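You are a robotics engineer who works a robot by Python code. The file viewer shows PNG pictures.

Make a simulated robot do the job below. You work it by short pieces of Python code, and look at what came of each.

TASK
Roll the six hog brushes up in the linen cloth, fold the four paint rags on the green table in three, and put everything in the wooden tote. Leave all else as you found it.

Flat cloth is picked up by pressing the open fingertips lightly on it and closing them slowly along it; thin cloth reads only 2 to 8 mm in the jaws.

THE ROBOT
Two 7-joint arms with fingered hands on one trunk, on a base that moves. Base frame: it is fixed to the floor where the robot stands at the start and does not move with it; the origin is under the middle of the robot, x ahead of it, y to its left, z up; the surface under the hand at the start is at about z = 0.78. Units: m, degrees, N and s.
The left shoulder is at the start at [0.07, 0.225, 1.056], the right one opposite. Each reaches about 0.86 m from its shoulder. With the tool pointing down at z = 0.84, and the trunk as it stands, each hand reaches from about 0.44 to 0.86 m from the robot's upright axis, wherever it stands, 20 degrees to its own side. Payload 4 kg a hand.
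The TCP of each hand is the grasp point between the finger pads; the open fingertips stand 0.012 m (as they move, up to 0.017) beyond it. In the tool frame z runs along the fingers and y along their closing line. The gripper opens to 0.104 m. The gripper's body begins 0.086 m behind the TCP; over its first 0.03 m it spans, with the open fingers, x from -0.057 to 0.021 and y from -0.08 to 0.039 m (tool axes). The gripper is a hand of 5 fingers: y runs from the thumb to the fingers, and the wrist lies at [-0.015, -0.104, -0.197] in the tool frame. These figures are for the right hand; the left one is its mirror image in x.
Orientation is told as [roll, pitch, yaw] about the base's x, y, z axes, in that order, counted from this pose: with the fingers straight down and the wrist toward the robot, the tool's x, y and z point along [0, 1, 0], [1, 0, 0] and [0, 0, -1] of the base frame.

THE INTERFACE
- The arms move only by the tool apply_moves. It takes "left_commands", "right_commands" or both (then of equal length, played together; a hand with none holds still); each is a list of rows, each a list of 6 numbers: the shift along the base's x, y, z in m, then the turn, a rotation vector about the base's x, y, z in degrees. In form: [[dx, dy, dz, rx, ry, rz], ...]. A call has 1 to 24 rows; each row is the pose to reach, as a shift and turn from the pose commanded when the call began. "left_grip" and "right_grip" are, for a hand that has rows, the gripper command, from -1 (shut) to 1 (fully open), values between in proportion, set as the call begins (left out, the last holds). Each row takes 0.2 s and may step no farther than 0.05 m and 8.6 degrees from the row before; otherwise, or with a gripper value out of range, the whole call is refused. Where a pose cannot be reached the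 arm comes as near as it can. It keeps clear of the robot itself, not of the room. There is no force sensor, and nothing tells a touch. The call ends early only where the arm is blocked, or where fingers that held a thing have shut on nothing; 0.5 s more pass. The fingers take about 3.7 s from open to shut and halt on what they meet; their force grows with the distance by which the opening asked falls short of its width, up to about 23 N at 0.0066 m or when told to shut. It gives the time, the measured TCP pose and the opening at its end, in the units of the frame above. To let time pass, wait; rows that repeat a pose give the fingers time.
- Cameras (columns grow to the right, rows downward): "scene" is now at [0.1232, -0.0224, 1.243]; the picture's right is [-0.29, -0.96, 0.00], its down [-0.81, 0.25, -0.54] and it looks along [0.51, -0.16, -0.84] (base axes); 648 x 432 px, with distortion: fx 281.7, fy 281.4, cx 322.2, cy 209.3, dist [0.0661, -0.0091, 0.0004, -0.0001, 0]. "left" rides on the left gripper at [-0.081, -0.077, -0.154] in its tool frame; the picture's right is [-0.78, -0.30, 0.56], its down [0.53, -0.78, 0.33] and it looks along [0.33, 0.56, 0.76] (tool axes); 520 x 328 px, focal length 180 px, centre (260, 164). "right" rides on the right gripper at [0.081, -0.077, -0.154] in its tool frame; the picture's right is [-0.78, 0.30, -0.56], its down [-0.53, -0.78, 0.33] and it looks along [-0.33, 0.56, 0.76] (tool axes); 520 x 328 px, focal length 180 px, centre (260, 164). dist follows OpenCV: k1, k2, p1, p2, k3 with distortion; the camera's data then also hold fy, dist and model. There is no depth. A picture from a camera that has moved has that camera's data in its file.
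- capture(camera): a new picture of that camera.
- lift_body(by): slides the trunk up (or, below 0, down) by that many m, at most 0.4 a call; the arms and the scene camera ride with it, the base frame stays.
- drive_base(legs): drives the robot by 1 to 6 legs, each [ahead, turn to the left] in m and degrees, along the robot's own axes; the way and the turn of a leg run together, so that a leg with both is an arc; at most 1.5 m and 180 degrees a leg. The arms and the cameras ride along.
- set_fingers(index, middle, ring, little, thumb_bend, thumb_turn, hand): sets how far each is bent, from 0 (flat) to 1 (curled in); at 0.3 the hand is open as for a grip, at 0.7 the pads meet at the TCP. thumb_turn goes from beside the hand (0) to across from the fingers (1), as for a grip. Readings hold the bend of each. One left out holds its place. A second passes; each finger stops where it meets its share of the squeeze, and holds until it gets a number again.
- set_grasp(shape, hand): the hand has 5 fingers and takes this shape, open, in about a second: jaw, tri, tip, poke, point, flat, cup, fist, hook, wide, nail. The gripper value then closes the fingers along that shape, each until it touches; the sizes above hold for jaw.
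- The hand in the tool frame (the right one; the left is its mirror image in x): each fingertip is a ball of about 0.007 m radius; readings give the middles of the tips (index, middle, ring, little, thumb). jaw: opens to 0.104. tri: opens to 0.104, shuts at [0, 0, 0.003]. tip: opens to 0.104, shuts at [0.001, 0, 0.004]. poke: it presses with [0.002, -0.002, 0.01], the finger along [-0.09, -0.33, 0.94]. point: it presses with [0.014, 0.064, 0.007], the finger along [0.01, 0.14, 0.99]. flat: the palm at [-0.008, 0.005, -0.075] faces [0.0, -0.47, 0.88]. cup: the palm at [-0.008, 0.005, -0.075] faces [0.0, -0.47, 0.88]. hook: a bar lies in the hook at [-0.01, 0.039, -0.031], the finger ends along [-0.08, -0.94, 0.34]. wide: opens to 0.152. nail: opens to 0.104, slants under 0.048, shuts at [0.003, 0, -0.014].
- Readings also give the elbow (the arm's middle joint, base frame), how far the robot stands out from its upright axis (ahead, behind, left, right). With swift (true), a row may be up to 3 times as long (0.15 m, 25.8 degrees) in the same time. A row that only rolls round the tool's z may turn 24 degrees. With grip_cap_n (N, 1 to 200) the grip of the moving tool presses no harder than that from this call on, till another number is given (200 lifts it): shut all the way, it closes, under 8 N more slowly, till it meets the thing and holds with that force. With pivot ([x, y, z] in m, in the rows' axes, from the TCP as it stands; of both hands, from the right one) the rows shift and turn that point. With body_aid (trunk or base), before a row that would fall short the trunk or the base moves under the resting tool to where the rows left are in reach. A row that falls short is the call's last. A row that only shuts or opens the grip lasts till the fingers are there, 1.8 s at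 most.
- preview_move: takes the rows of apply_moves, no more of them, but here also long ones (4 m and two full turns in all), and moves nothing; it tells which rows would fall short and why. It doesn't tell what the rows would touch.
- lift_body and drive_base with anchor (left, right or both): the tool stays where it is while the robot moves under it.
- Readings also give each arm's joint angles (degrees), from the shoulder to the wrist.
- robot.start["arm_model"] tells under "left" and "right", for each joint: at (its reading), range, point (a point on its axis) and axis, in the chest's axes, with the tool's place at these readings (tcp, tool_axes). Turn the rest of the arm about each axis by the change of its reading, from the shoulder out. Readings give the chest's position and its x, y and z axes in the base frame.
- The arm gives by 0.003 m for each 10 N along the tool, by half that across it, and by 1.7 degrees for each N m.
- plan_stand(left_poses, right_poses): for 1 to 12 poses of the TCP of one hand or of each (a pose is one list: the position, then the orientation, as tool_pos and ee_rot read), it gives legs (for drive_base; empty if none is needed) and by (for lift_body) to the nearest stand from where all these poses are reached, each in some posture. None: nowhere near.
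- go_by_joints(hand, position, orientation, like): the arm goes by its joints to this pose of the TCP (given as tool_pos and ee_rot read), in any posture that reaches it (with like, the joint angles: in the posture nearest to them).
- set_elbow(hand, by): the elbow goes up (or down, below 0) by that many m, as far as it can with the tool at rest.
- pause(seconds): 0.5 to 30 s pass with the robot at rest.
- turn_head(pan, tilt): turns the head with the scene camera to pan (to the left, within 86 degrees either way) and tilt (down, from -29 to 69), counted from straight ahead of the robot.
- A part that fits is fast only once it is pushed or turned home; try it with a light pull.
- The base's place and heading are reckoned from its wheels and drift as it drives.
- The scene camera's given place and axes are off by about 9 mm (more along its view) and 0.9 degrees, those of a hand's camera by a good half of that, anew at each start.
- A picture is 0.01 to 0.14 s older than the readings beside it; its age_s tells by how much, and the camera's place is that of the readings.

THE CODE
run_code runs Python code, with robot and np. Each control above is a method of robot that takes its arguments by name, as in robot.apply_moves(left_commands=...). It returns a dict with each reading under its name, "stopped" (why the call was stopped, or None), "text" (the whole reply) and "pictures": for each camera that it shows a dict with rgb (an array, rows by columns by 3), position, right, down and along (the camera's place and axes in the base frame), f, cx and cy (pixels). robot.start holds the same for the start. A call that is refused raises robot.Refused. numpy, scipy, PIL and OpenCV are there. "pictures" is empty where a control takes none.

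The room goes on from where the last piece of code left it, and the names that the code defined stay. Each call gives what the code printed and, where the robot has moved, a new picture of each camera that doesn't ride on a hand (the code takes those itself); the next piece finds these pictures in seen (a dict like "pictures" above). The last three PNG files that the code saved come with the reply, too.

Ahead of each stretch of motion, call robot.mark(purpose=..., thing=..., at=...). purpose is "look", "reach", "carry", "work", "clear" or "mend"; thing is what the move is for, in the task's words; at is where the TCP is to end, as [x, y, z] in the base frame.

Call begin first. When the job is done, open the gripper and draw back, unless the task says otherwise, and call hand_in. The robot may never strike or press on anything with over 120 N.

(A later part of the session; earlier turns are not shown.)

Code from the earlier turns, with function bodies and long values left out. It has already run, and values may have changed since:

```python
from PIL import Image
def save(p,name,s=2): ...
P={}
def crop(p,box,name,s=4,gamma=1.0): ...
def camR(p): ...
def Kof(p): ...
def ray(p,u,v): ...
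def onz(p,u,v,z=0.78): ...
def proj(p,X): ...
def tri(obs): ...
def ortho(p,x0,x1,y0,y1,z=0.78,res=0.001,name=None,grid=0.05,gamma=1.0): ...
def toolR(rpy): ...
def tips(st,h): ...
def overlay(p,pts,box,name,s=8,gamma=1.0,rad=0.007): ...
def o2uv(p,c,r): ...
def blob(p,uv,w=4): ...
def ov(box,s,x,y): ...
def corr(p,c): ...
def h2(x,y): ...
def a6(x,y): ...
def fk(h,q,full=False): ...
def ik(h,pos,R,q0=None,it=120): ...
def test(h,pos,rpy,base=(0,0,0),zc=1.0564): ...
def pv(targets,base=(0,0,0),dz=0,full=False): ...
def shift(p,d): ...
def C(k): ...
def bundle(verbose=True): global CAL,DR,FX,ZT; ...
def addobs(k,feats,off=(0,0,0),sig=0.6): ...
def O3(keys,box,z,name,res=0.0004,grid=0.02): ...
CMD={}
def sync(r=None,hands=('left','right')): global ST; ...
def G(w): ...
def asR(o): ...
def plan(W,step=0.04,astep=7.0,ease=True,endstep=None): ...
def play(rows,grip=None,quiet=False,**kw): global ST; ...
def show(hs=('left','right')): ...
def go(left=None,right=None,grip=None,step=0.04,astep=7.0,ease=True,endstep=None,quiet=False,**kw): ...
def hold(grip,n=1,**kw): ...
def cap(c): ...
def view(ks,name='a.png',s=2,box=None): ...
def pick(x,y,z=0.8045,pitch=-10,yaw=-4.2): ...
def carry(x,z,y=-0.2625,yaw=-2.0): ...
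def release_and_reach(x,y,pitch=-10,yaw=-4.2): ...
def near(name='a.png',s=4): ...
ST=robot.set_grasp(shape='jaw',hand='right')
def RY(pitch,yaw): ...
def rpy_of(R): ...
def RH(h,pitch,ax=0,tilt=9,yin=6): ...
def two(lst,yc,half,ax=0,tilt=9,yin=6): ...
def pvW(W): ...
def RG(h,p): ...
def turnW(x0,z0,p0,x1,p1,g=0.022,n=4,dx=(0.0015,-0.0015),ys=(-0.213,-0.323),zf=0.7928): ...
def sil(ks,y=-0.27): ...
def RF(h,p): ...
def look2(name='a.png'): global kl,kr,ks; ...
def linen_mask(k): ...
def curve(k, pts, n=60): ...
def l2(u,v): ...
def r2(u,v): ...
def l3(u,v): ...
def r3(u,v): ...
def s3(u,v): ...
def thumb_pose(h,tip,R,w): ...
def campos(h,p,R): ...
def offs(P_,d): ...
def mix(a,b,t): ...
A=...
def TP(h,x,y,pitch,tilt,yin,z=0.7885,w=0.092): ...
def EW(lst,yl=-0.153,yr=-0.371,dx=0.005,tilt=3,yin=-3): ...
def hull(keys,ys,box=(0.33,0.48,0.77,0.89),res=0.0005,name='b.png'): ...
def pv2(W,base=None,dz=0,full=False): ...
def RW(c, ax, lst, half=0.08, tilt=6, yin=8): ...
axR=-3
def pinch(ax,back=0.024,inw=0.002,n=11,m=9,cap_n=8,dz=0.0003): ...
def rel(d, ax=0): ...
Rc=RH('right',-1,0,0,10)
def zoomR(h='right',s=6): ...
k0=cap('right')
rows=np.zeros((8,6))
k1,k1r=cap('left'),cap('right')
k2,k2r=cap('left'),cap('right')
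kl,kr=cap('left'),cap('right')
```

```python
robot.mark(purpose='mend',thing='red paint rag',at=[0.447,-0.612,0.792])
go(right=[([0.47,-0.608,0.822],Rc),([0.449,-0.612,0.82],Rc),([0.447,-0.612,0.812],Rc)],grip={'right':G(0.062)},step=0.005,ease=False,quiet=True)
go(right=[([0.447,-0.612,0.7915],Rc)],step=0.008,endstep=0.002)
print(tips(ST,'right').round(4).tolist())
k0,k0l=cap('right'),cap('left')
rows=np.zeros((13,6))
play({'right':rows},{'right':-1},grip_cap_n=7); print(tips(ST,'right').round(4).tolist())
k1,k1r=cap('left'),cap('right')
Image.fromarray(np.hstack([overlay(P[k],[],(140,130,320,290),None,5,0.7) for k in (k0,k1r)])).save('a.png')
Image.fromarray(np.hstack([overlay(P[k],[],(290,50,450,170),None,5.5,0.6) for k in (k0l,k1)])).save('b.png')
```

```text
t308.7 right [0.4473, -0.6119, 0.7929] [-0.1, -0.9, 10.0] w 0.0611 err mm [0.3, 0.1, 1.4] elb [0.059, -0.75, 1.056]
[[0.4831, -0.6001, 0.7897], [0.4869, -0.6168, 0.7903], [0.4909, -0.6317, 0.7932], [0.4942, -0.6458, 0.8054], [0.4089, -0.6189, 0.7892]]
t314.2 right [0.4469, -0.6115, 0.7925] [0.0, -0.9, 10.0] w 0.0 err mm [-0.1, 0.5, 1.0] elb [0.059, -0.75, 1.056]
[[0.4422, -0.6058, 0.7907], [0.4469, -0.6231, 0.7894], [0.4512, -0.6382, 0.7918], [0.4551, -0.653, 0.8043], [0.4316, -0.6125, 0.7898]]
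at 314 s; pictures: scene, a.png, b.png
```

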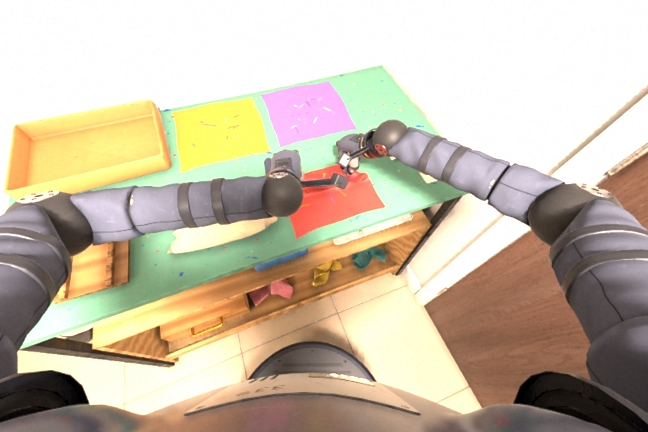

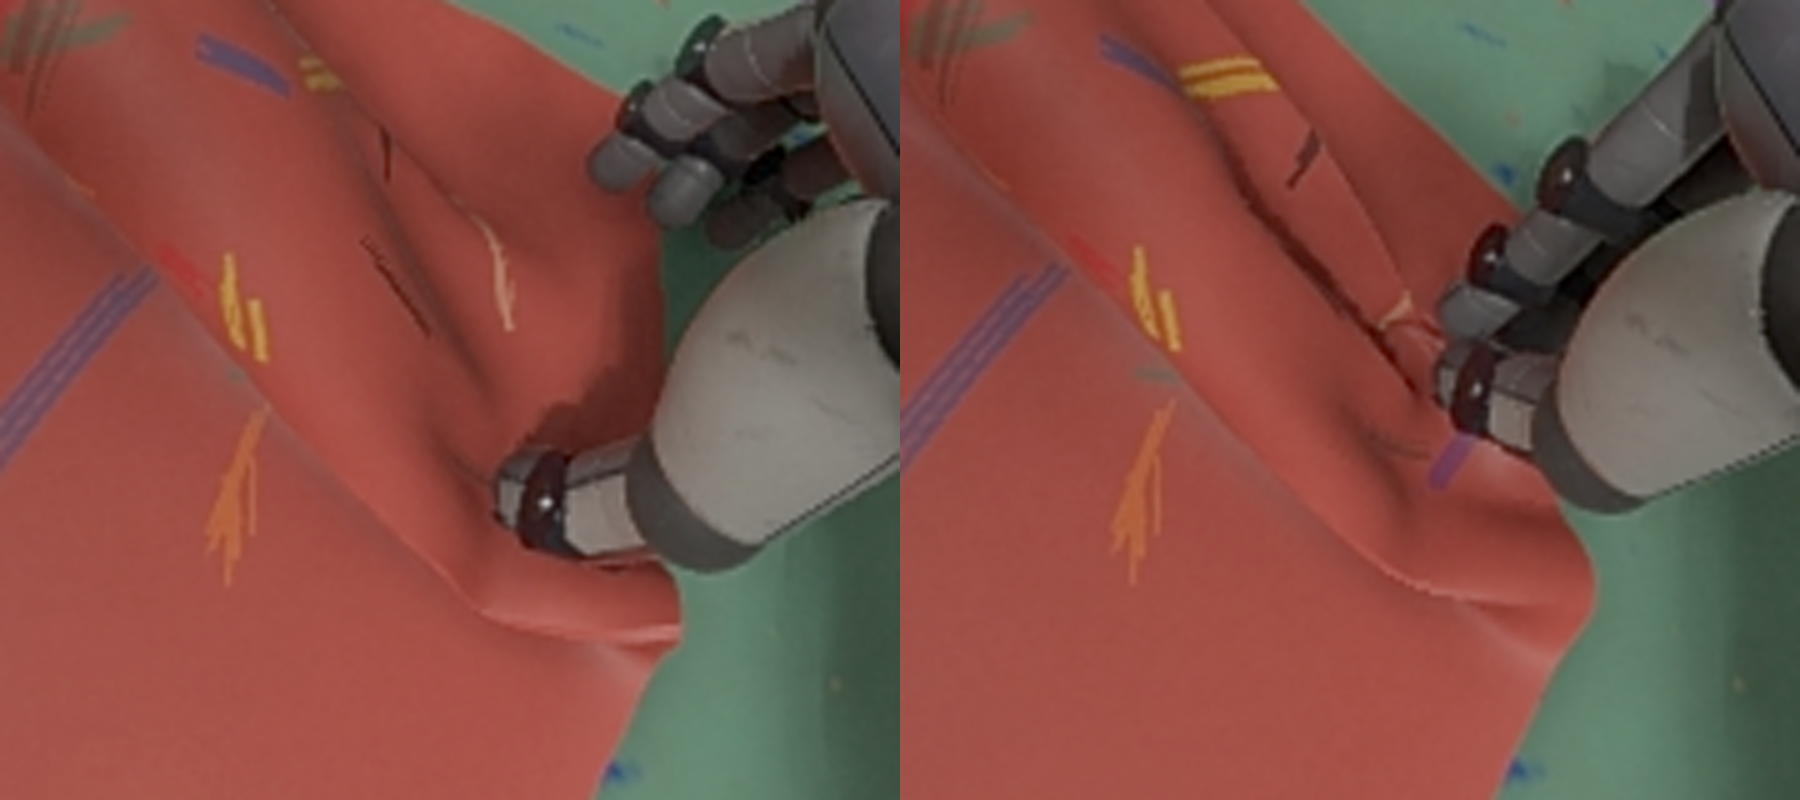

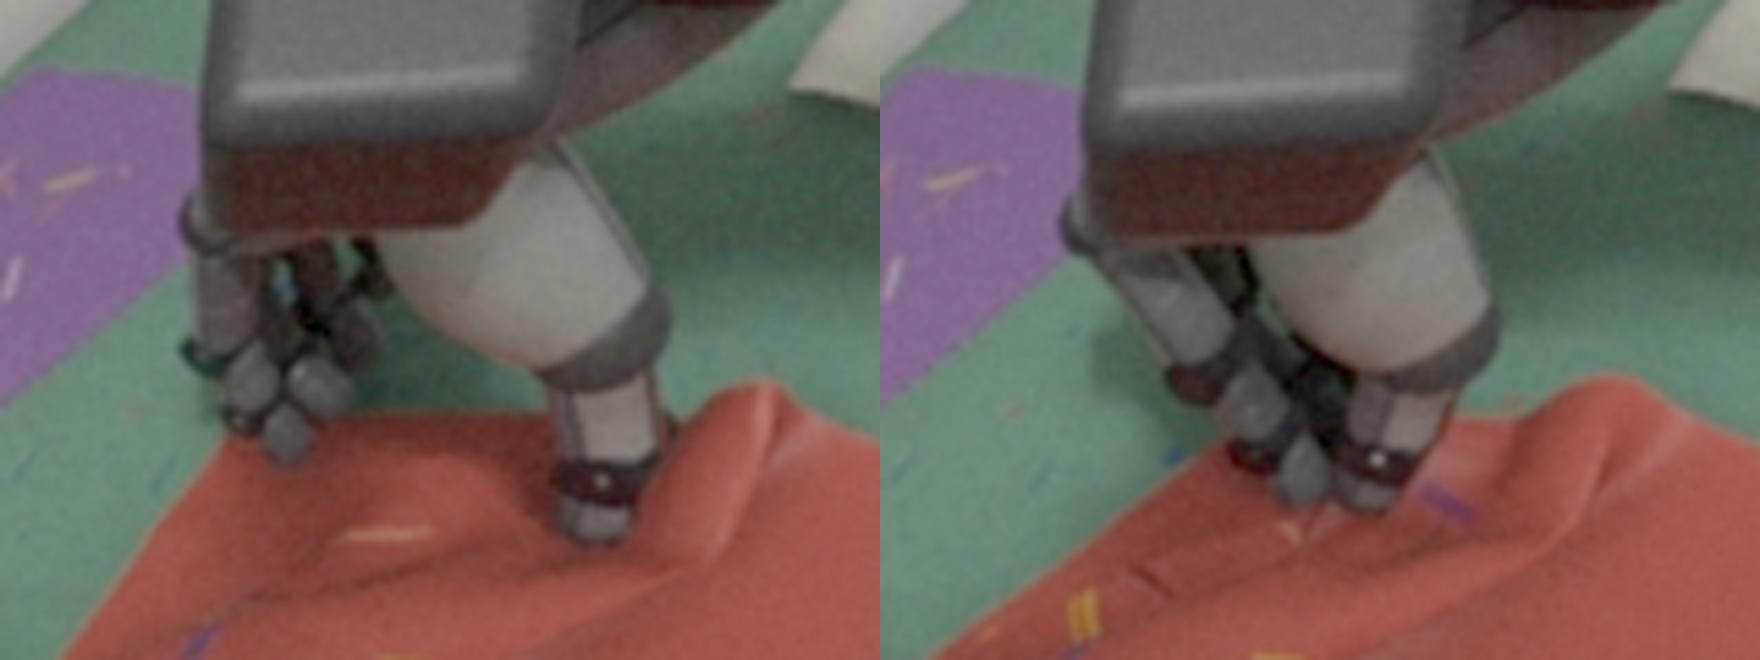

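```python
go(right=[([0.443,-0.612,0.805],Rc),([0.428,-0.612,0.835],RH('right',-6,0,2,10))],step=0.008)
print(tips(ST,'right').round(4).tolist())
ks,kl,kr=cap('scene'),cap('left'),cap('right'); view([kl,kr],'h.png',1.8)
Image.fromarray(np.hstack([overlay(P[kr],[],(140,130,320,290),None,5,0.7),overlay(P[kl],[],(290,30,470,190),None,5,0.6)])).save('a.png')
```

```text
t316.2 right [0.4282, -0.6118, 0.8347] [1.1, -6.1, 9.9] w 0.0 err mm [0.2, 0.2, -0.3] elb [0.028, -0.778, 1.067]
[[0.4236, -0.6061, 0.8327], [0.4277, -0.6229, 0.831], [0.4326, -0.6384, 0.8334], [0.4354, -0.6537, 0.8457], [0.4154, -0.6148, 0.8326]]
at 316 s; pictures: scene, h.png, a.png
```

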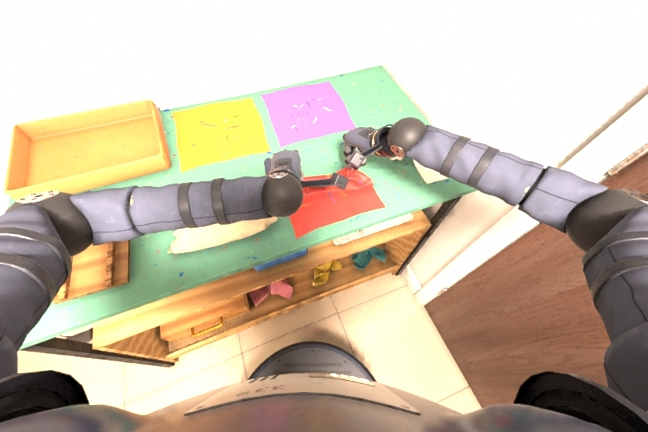

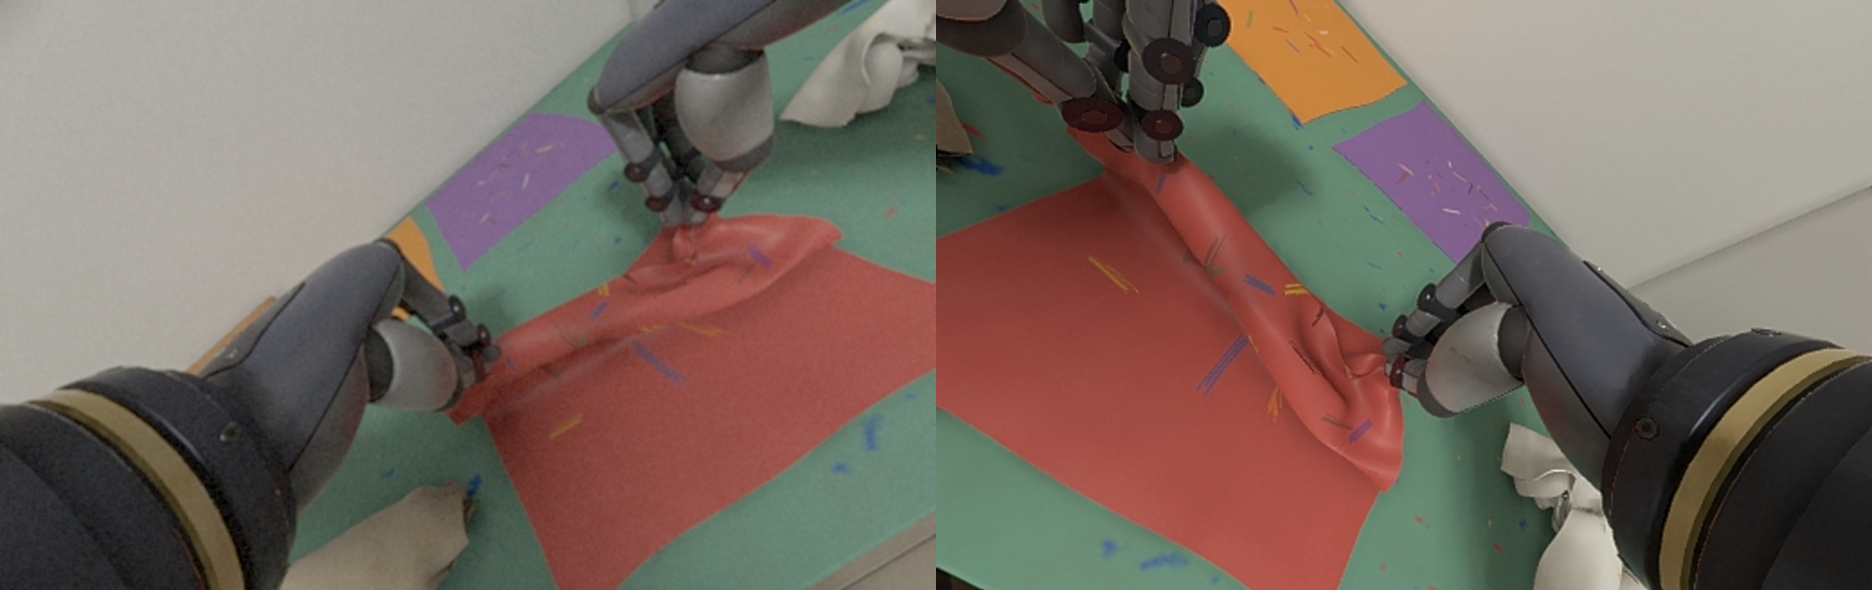

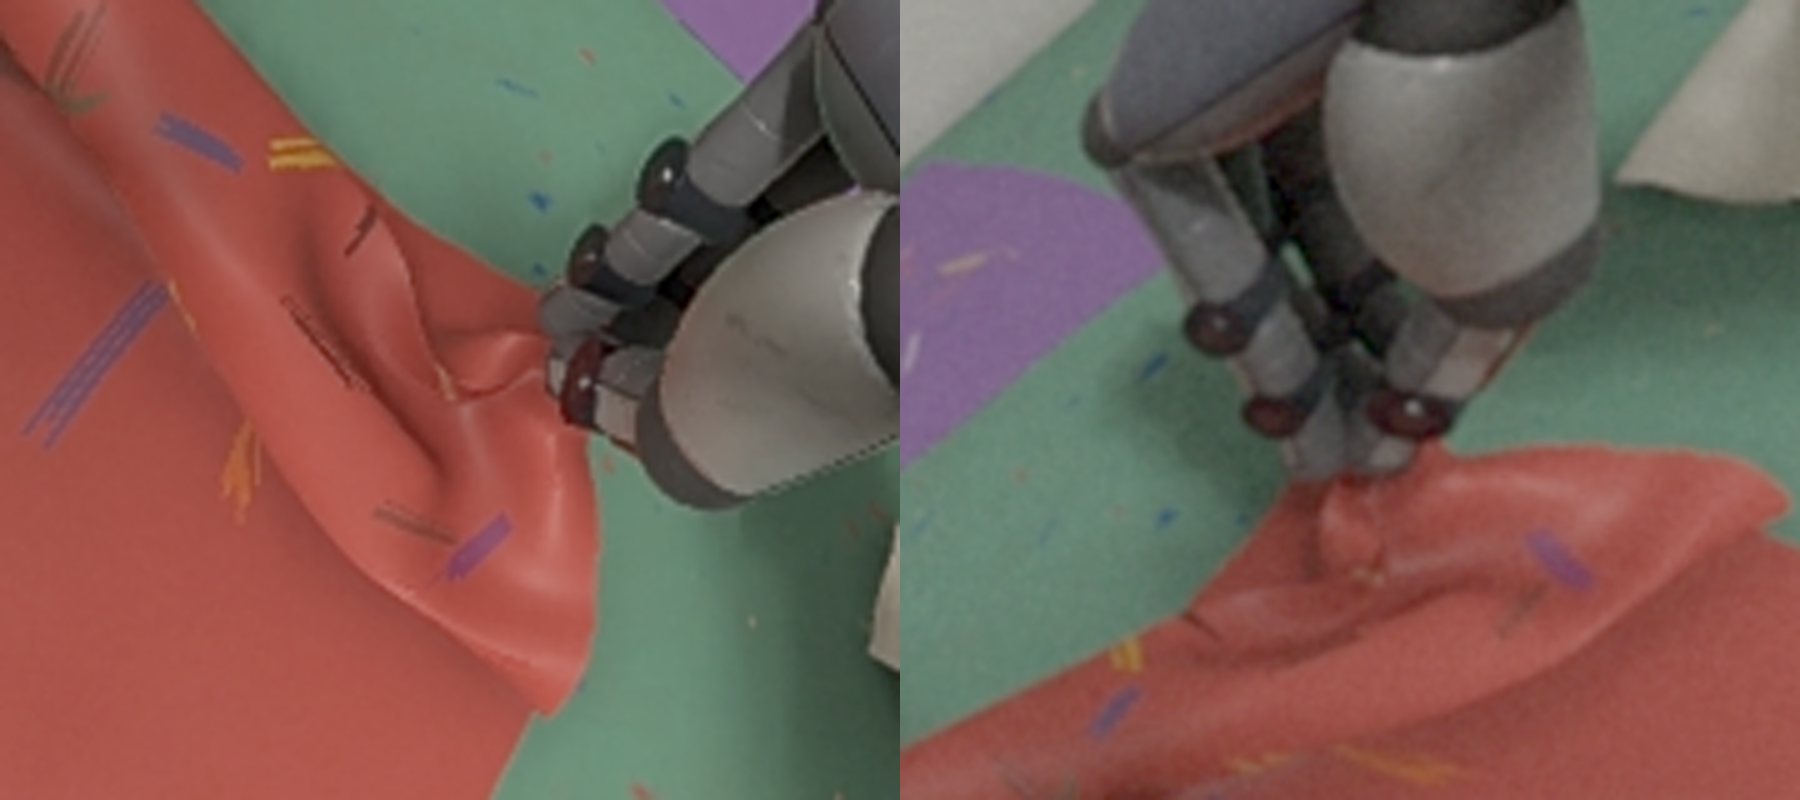

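```python
robot.mark(purpose='work',thing='red paint rag',at=[0.41,-0.65,0.9])
W={'left':[([0.41,-0.46,0.875],RH('left',-14,axR,6,9)),([0.408,-0.463,0.90],RH('left',-18,axR,5,7))],
   'right':[([0.418,-0.632,0.865],RH('right',-12,axR,3,9)),([0.405,-0.648,0.90],RH('right',-18,axR,4,7))]}
go(**W,step=0.015)
for h in A: print(tips(ST,h).round(4).tolist())
ks,kl,kr=cap('scene'),cap('left'),cap('right'); view([kl,kr],'h.png',1.8); view([ks],'s.png',7,(250,120,420,250))
```

```text
t318.1 left [0.4078, -0.4634, 0.9005] [-2.6, -18.6, -10.6] w 0.0 err mm [-0.2, -0.4, 0.5] elb [0.331, -0.11, 1.04]
t318.1 right [0.4047, -0.6477, 0.8997] [1.7, -18.3, 4.4] w 0.0011 err mm [-0.3, 0.3, -0.3] elb [-0.036, -0.81, 1.072]
[[0.4076, -0.4704, 0.8982], [0.4193, -0.4545, 0.9], [0.4139, -0.4371, 0.8978], [0.4144, -0.4212, 0.9106], [0.4061, -0.46, 0.8974]]
[[0.402, -0.6426, 0.8971], [0.4083, -0.6576, 0.8973], [0.411, -0.6747, 0.9003], [0.4099, -0.6905, 0.9111], [0.3909, -0.6503, 0.8933]]
at 318 s; pictures: scene, h.png, s.png
```

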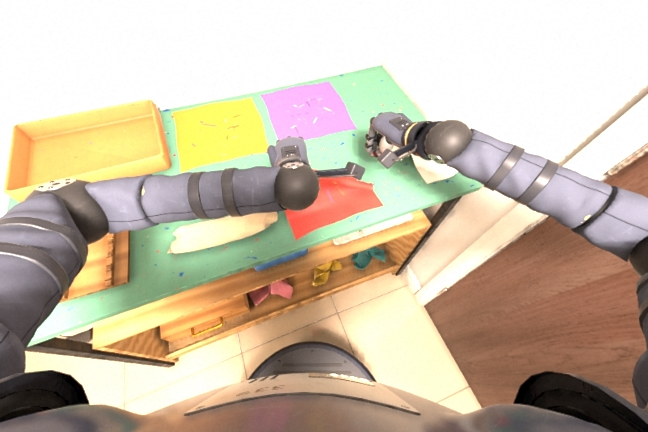

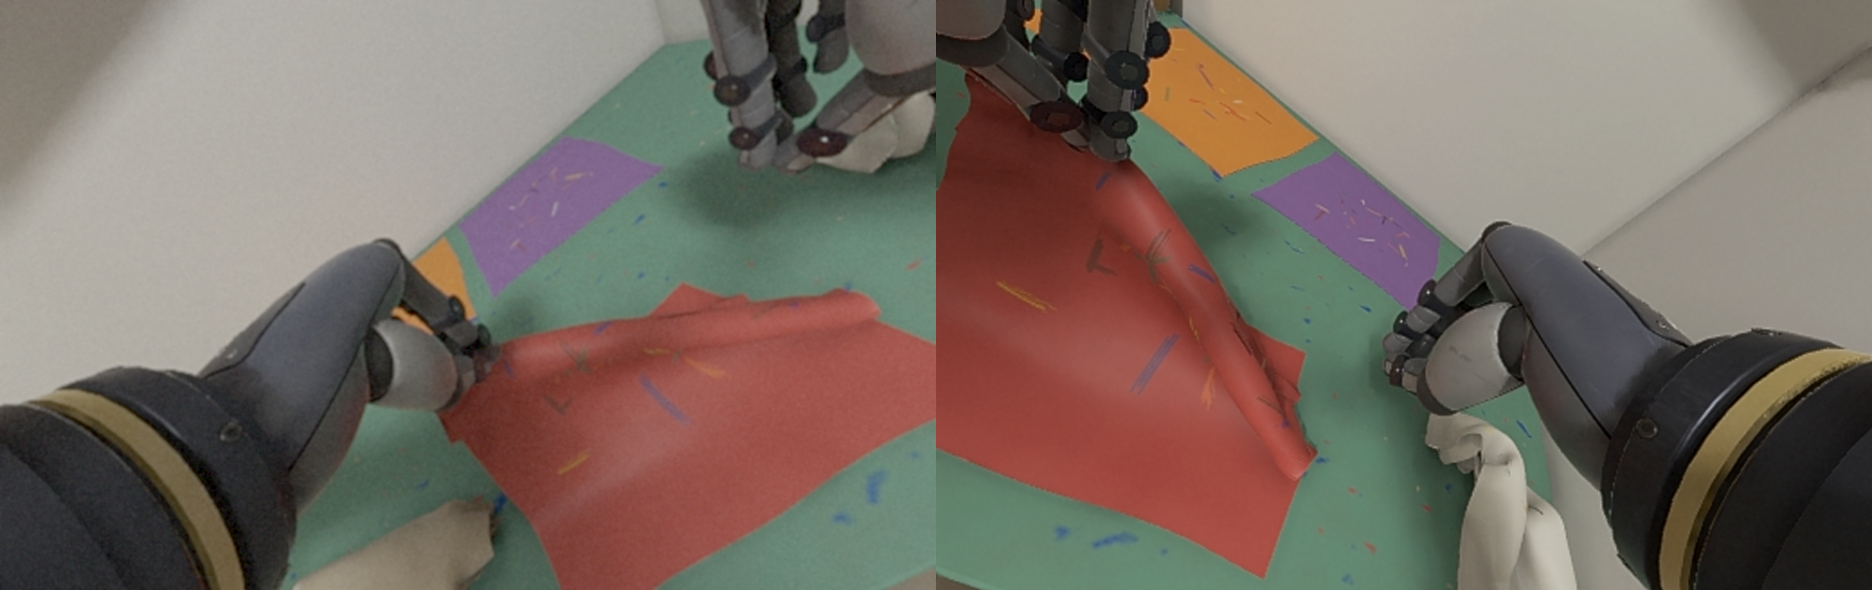

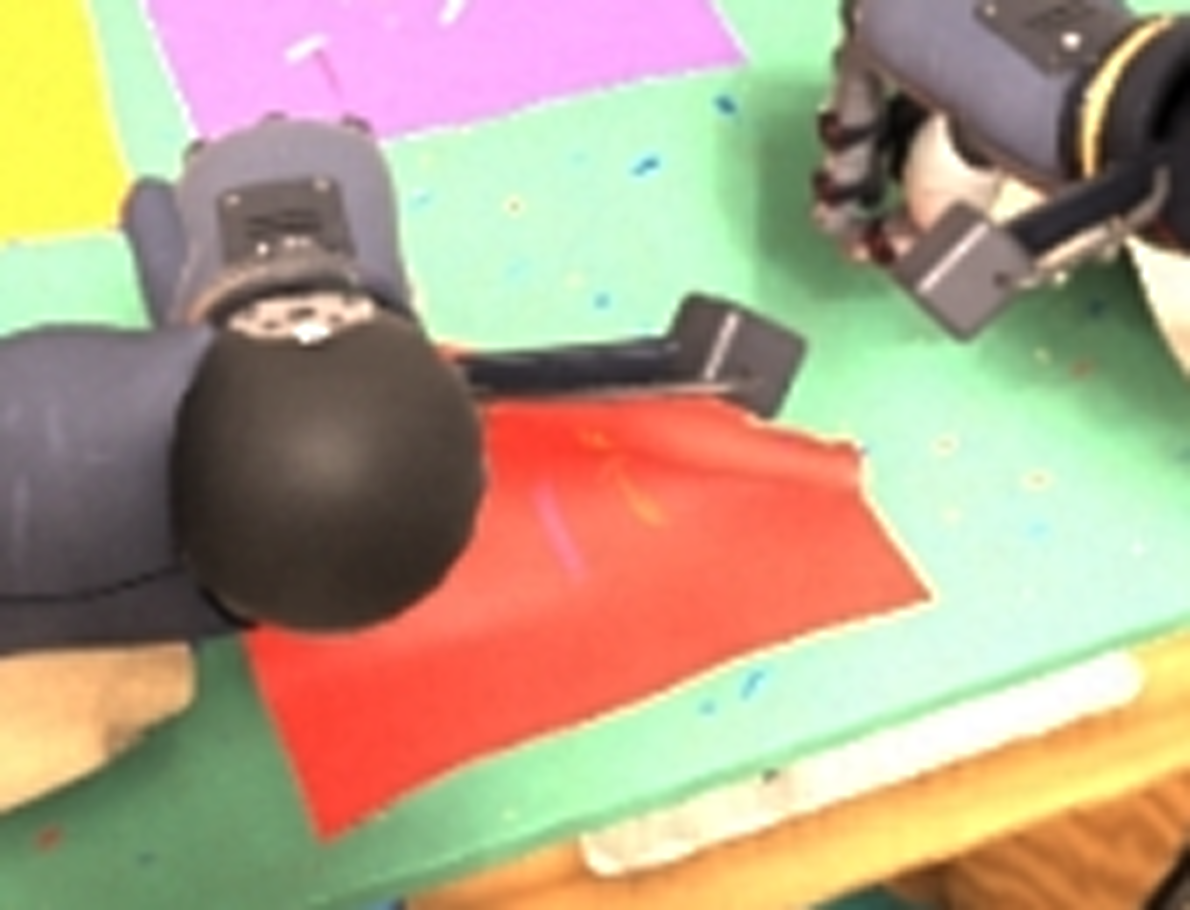

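```python
L,Rr=C(kl),C(kr)
print(tri([(L,685/1.8-0.22,283/1.8-0.22),(Rr,368/1.8-0.22,352/1.8-0.22)]))
print(onz(L,685/1.8-0.22,283/1.8-0.22,0.7825),onz(Rr,368/1.8-0.22,352/1.8-0.22,0.7825))
O3([ks,kl,kr],(0.27,0.58,-0.70,-0.40),0.7825,'a.png',res=0.0005)
Image.fromarray(overlay(P[kr],[],(120,150,250,290),None,8,0.7)).save('b.png')
```

```text
(array([ 0.44564077, -0.61125017,  0.79078204]), [array([-0.4, -0.5]), array([-0.4,  0.5])])
[ 0.45051112 -0.61442123  0.7825    ] [ 0.45293777 -0.61238625  0.7825    ]
at 318 s; pictures: a.png, b.png
```

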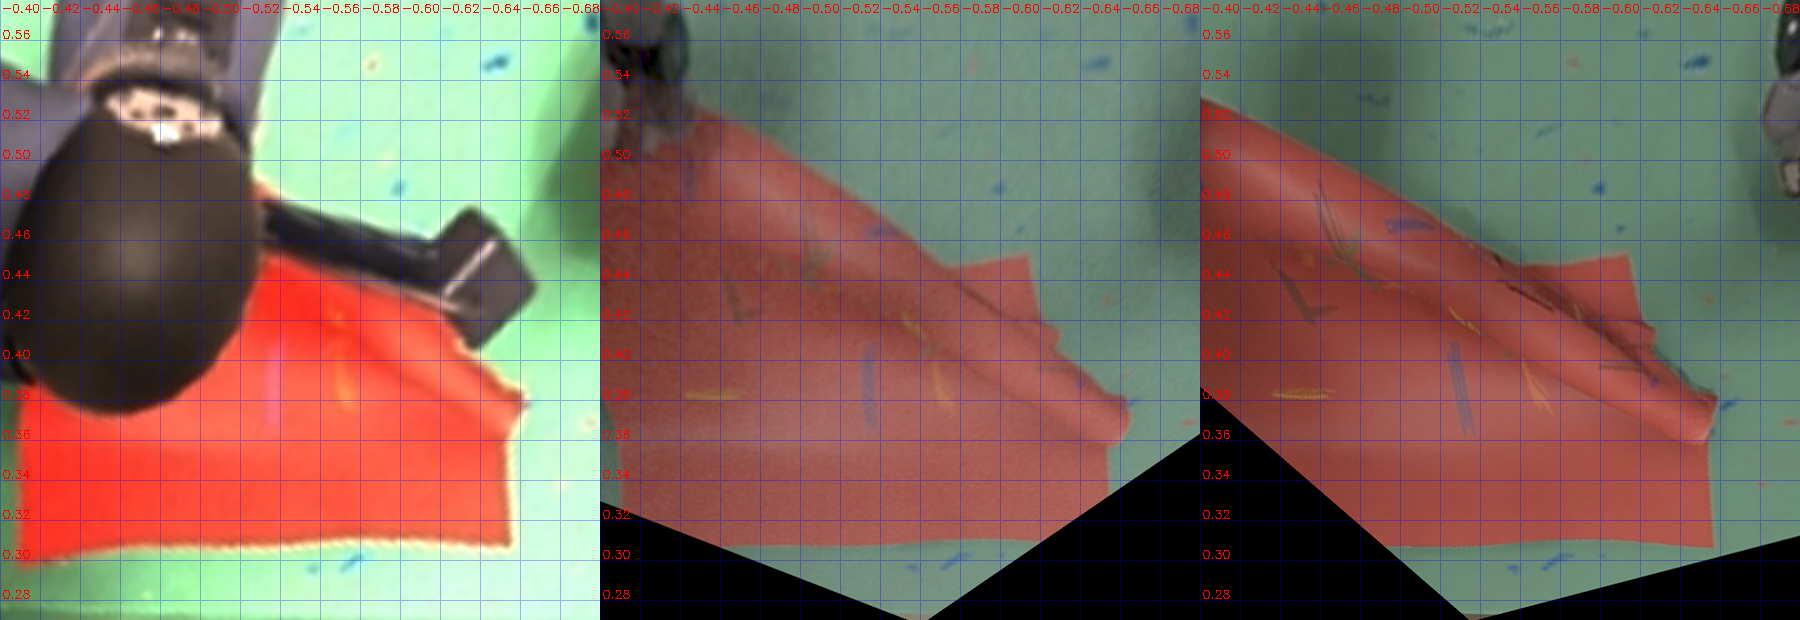

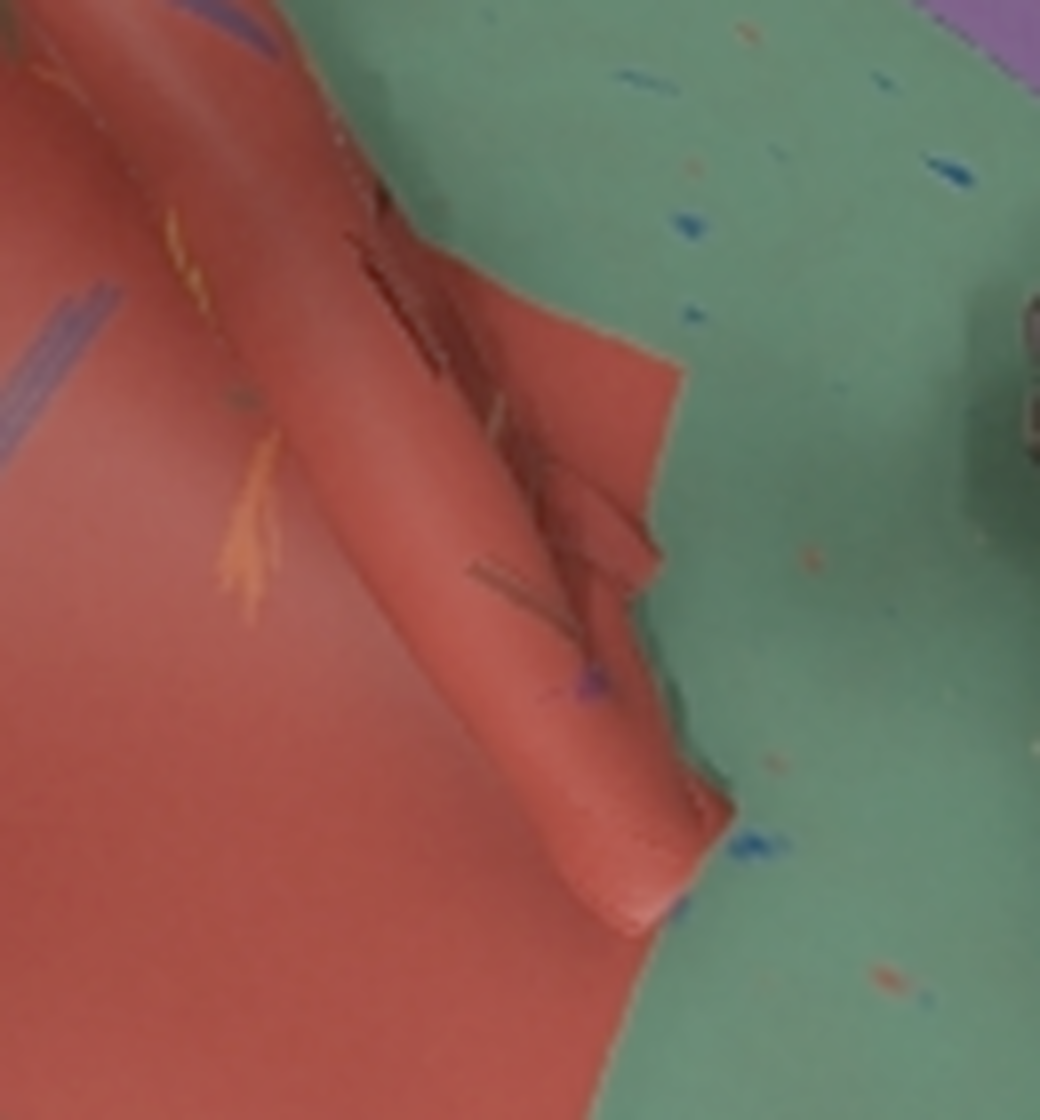

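```python
robot.mark(purpose='mend',thing='red paint rag',at=[0.51,-0.655,0.805])
def mid_pose(h,tip,R,w):
    s=1 if h=='right' else -1
    return (np.array(tip)-R@np.array([-0.011*s,w/2+0.0075,0.004]),R)
Rm=RH('right',24,0,7,8); w=0.04
a=mid_pose('right',[0.443,-0.605,0.7875],Rm,w)
go(right=[offs((a[0],RH('right',8,0,7,8)),[0.004,-0.02,0.06]),offs(a,[0.006,-0.003,0.02]),offs(a,[0.001,0,0.005]),a],grip={'right':G(w)},step=0.025,endstep=0.003,grip_cap_n=200)
print(tips(ST,'right').round(4).tolist())
k0=cap('right')
W={'right':[mid_pose('right',[0.475,-0.628,0.7875],RH('right',22,0,7,6),w),mid_pose('right',[0.51,-0.648,0.7875],RH('right',18,0,6,5),w),mid_pose('right',[0.535,-0.659,0.7875],RH('right',14,0,6,4),w)],
   'left':[([0.435,-0.462,0.885],RH('left',-12,axR,5,7)),([0.465,-0.463,0.858],RH('left',-6,axR,6,8)),([0.482,-0.464,0.835],RH('left',-2,axR,6,8))]}
go(**W,step=0.012)
print(tips(ST,'right').round(4).tolist())
ks,kl,kr=cap('scene'),cap('left'),cap('right'); view([k0,kr],'h.png',1.8)
O3([ks,kl,kr],(0.27,0.58,-0.70,-0.40),0.7825,'a.png',res=0.0005)
```

```text
t320.8 right [0.4186, -0.5986, 0.8037] [10.5, 22.9, 8.7] w 0.0387 err mm [-0.1, -0.1, 0.1] elb [0.107, -0.717, 1.082]
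[[0.441, -0.5892, 0.79], [0.4425, -0.605, 0.7882], [0.445, -0.6219, 0.7885], [0.4528, -0.6384, 0.7964], [0.3917, -0.6024, 0.8117]]
t323.7 left [0.4817, -0.4639, 0.8353] [-5.6, -2.9, -10.9] w 0.0 err mm [-0.3, 0.1, 0.3] elb [0.334, -0.102, 1.045]
t323.7 right [0.5077, -0.6504, 0.8] [7.2, 13.6, 4.2] w 0.0403 err mm [-1.1, 0.0, 0.9] elb [0.162, -0.637, 1.097]
[[0.5327, -0.6428, 0.7899], [0.5346, -0.6591, 0.7885], [0.5347, -0.6757, 0.7902], [0.5401, -0.6923, 0.7997], [0.4797, -0.6524, 0.8035]]
at 324 s; pictures: scene, h.png, a.png
```

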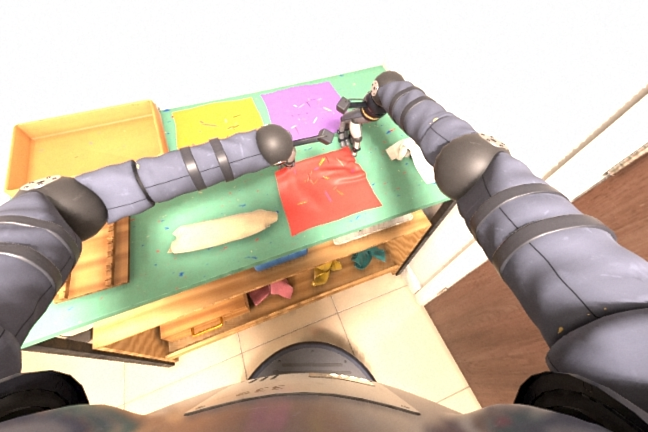

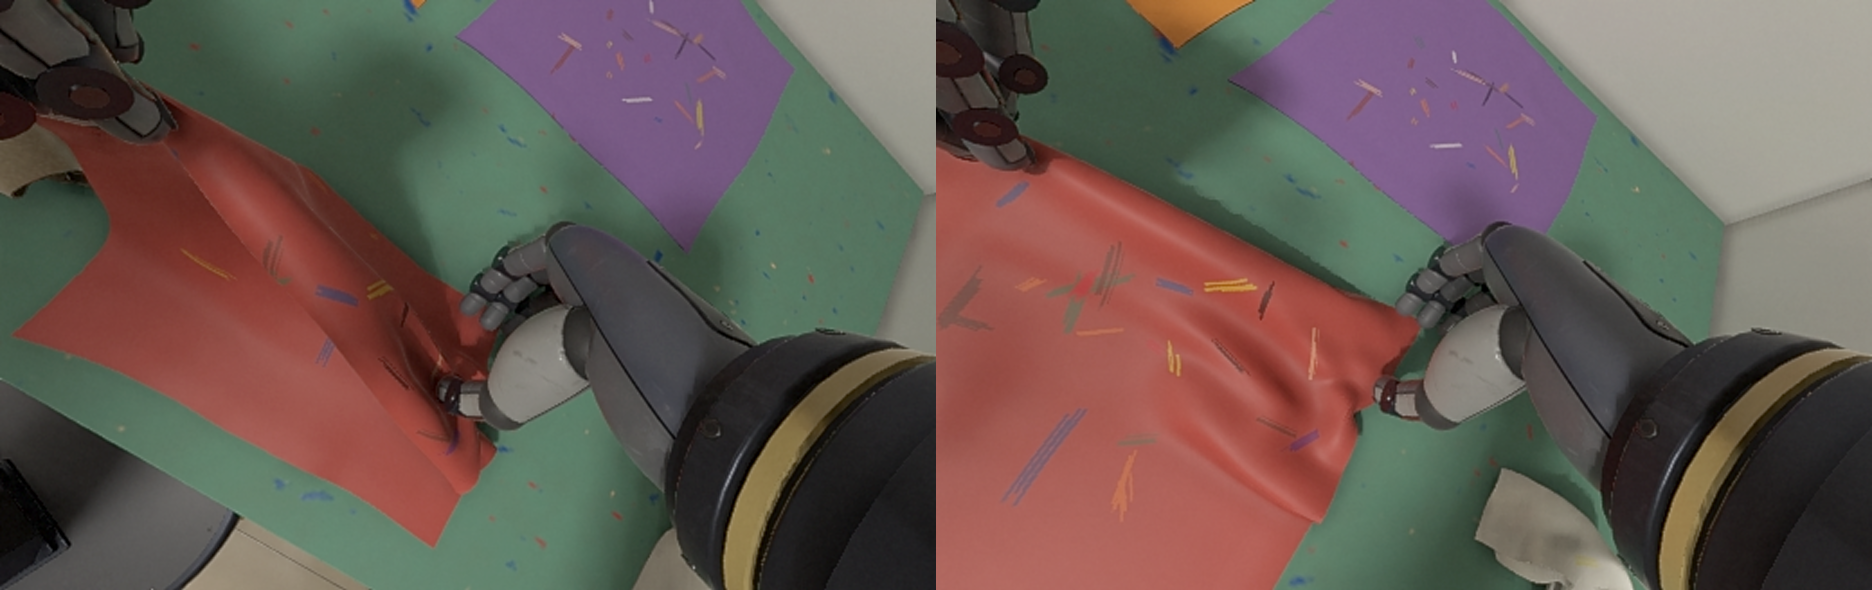

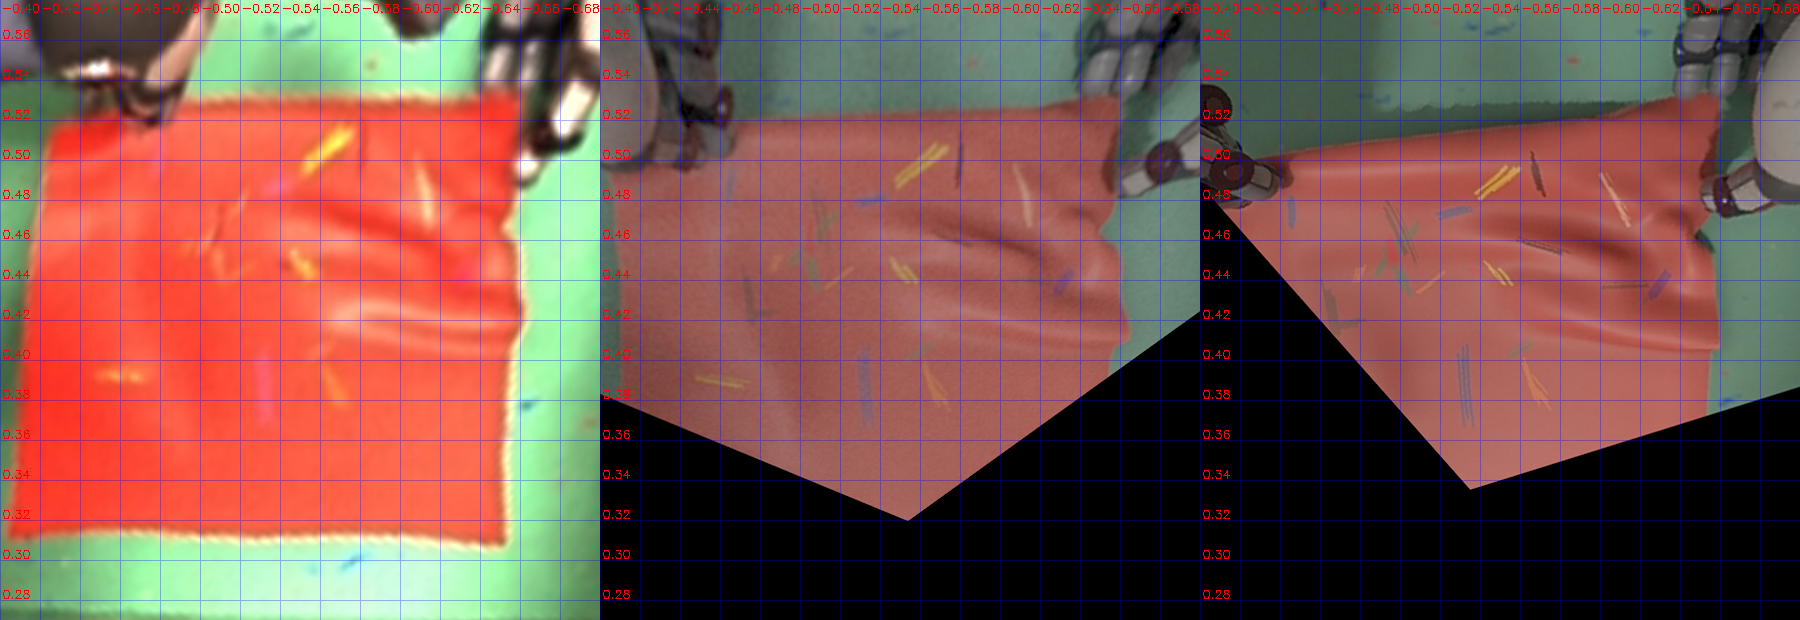

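```python
robot.mark(purpose='mend',thing='red paint rag',at=[0.447,-0.62,0.792])
Rp=RH('right',0,axR,4,9); w=0.072
a=mid_pose('right',[0.489,-0.626,0.7877],Rp,w); print(a[0])
W={'right':[offs(CMD['right'],[-0.003,0.001,0.012]),offs((a[0],RH('right',4,axR,4,8)),[0.015,-0.006,0.03]),offs(a,[0,0,0.012]),a],
   'left':[([0.481,-0.464,0.833],RH('left',-2,axR,6,8)),([0.474,-0.464,0.826],RH('left',-3,axR,7,9)),([0.468,-0.464,0.82],RH('left',-3,axR,8,9)),([0.465,-0.464,0.818],RH('left',-3,axR,8,9))]}
go(**W,grip={'right':G(w)},step=0.008,astep=3,endstep=0.002)
print(tips(ST,'right').round(4).tolist())
k0,k0l=cap('right'),cap('left')
n=15; t=np.minimum(1,np.arange(1,n+1)/13)
rl=np.zeros((n,6)); rl[:,0]=-0.02*t; rr=np.zeros((n,6))
play({'left':rl,'right':rr},{'right':-1},grip_cap_n=8); print(tips(ST,'right').round(4).tolist())
k1,k1r=cap('left'),cap('right')
Image.fromarray(np.hstack([overlay(P[k],[],(140,130,320,290),None,5,0.7) for k in (k0,k1r)])).save('a.png')
Image.fromarray(np.hstack([overlay(P[k],[],(330,40,490,160),None,5.5,0.6) for k in (k0l,k1)])).save('b.png')
```

```text
[ 0.44457336 -0.61989577  0.79197344]
t327.2 left [0.4646, -0.4641, 0.8182] [-7.4, -4.1, -11.8] w 0.0 err mm [-0.4, -0.1, 0.2] elb [0.326, -0.093, 1.032]
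t327.2 right [0.4449, -0.6201, 0.793] [3.9, -1.0, 5.9] w 0.072 err mm [0.3, -0.2, 1.0] elb [0.057, -0.758, 1.068]
[[0.4871, -0.6098, 0.7902], [0.4893, -0.6263, 0.7882], [0.4905, -0.6427, 0.7909], [0.4935, -0.6578, 0.8044], [0.4015, -0.6244, 0.7892]]
t330.7 left [0.4447, -0.4642, 0.8182] [-7.4, -4.0, -11.8] w 0.0 err mm [-0.3, -0.2, 0.2] elb [0.323, -0.091, 1.027]
t330.7 right [0.4452, -0.6198, 0.7939] [3.9, -1.0, 5.9] w 0.0042 err mm [0.6, 0.1, 1.9] elb [0.058, -0.758, 1.068]
[[0.4504, -0.6128, 0.7891], [0.4587, -0.6287, 0.789], [0.4484, -0.647, 0.791], [0.4515, -0.6634, 0.8035], [0.429, -0.6219, 0.7897]]
at 331 s; pictures: scene, a.png, b.png
```

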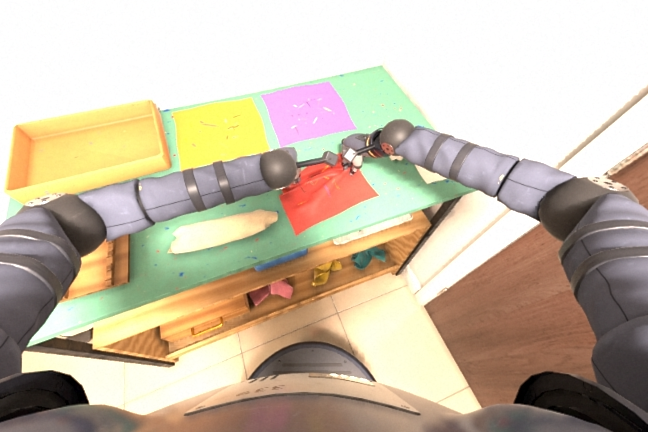

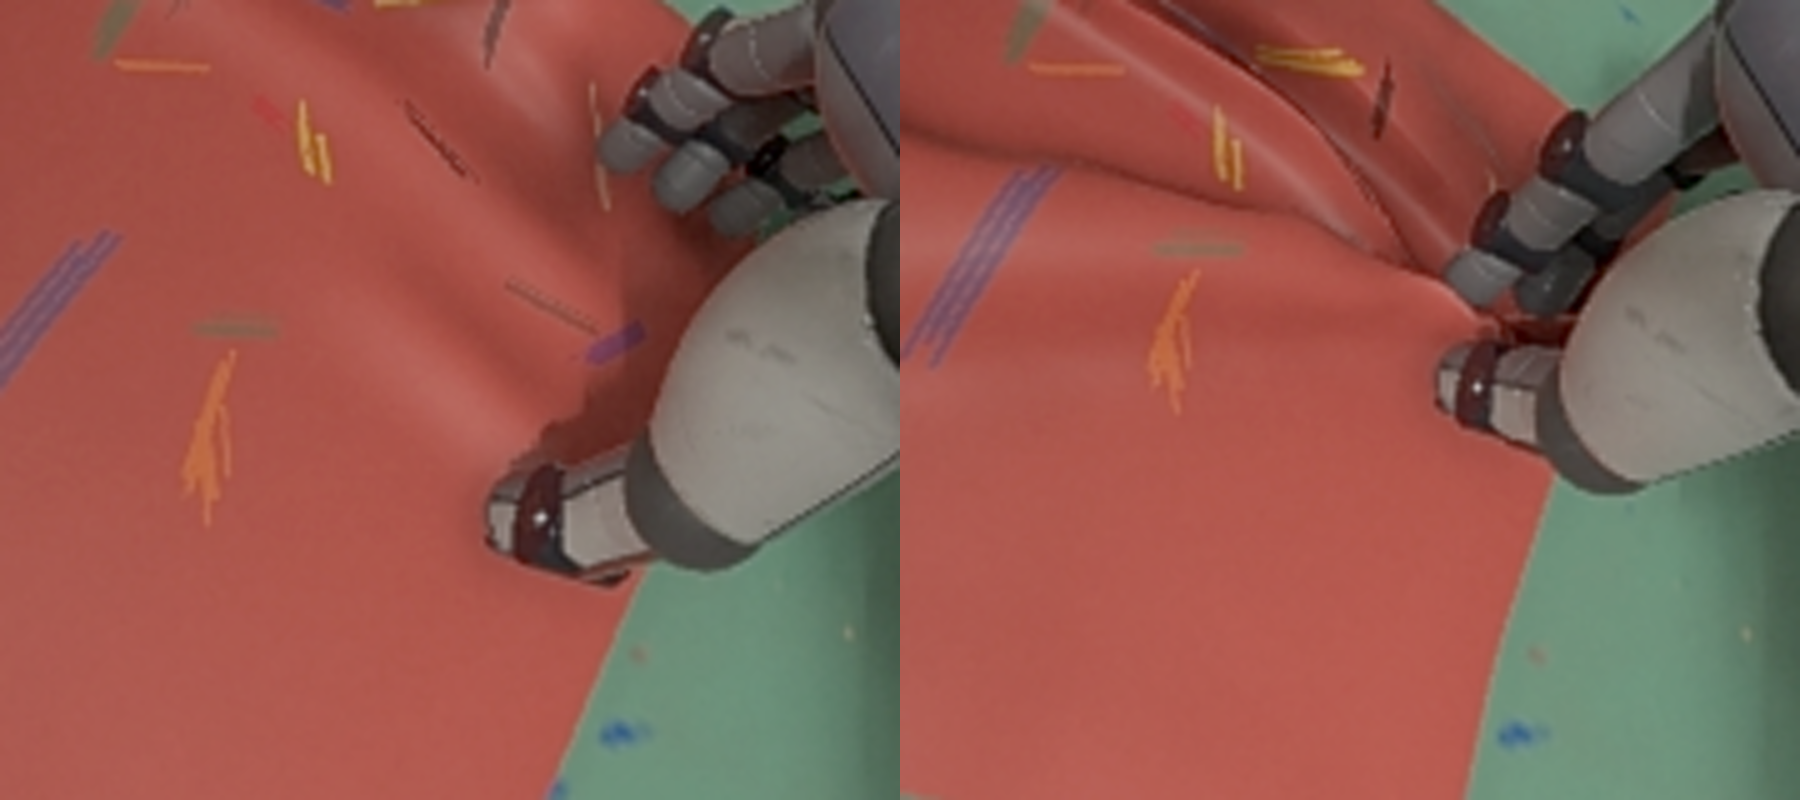

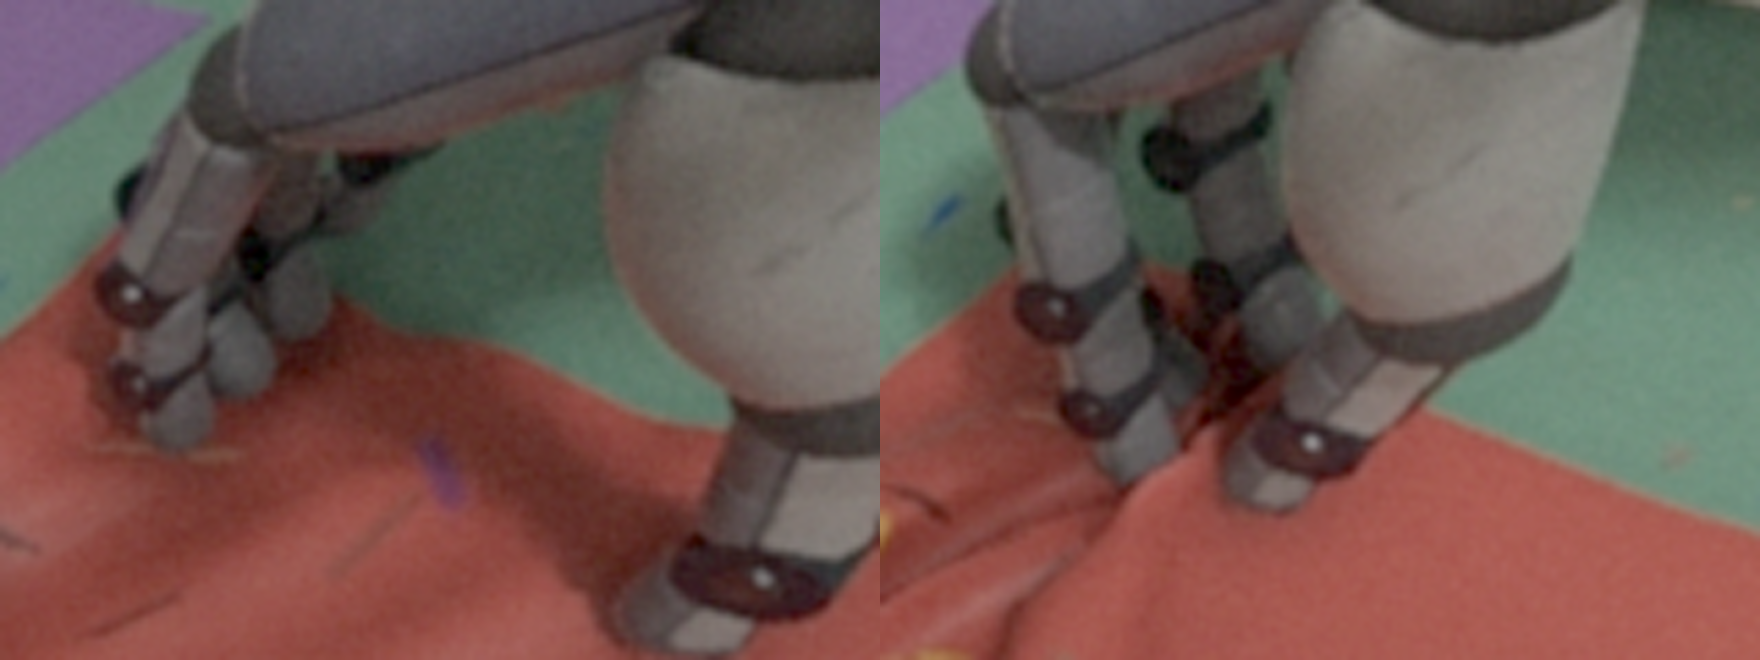

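```python
rows=np.zeros((5,6)); rows[:,2]=[0,0,0.0005,0.001,0.001]
play({'right':rows},{'right':-1},grip_cap_n=200); print(tips(ST,'right').round(4).tolist())
k0,k0l=cap('right'),cap('left')
go(right=[([0.443,-0.619,0.80],Rp),([0.44,-0.618,0.818],RH('right',-3,axR,6,9))],step=0.006); print(tips(ST,'right').round(4).tolist())
k1,k1r=cap('left'),cap('right')
Image.fromarray(np.hstack([overlay(P[k],[],(140,130,320,290),None,5,0.7) for k in (k0,k1r)])).save('a.png')
Image.fromarray(np.hstack([overlay(P[k],[],(330,40,490,160),None,5.5,0.6) for k in (k0l,k1)])).save('b.png')
```

```text
t332.3 right [0.4442, -0.6189, 0.7936] [4.0, -0.8, 6.0] w 0.0 err mm [-0.4, 1.0, 0.6] elb [0.058, -0.758, 1.068]
[[0.4476, -0.6113, 0.7889], [0.4537, -0.6288, 0.7903], [0.447, -0.6448, 0.7919], [0.4506, -0.6625, 0.8031], [0.4379, -0.6228, 0.7929]]
t333.9 right [0.4395, -0.6178, 0.8182] [5.6, -4.0, 5.8] w 0.0 err mm [-0.5, 0.2, 0.2] elb [0.042, -0.772, 1.072]
[[0.4445, -0.6103, 0.8139], [0.4481, -0.628, 0.8153], [0.4424, -0.6436, 0.8158], [0.4453, -0.6618, 0.8265], [0.4343, -0.6204, 0.8154]]
at 334 s; pictures: scene, a.png, b.png
```

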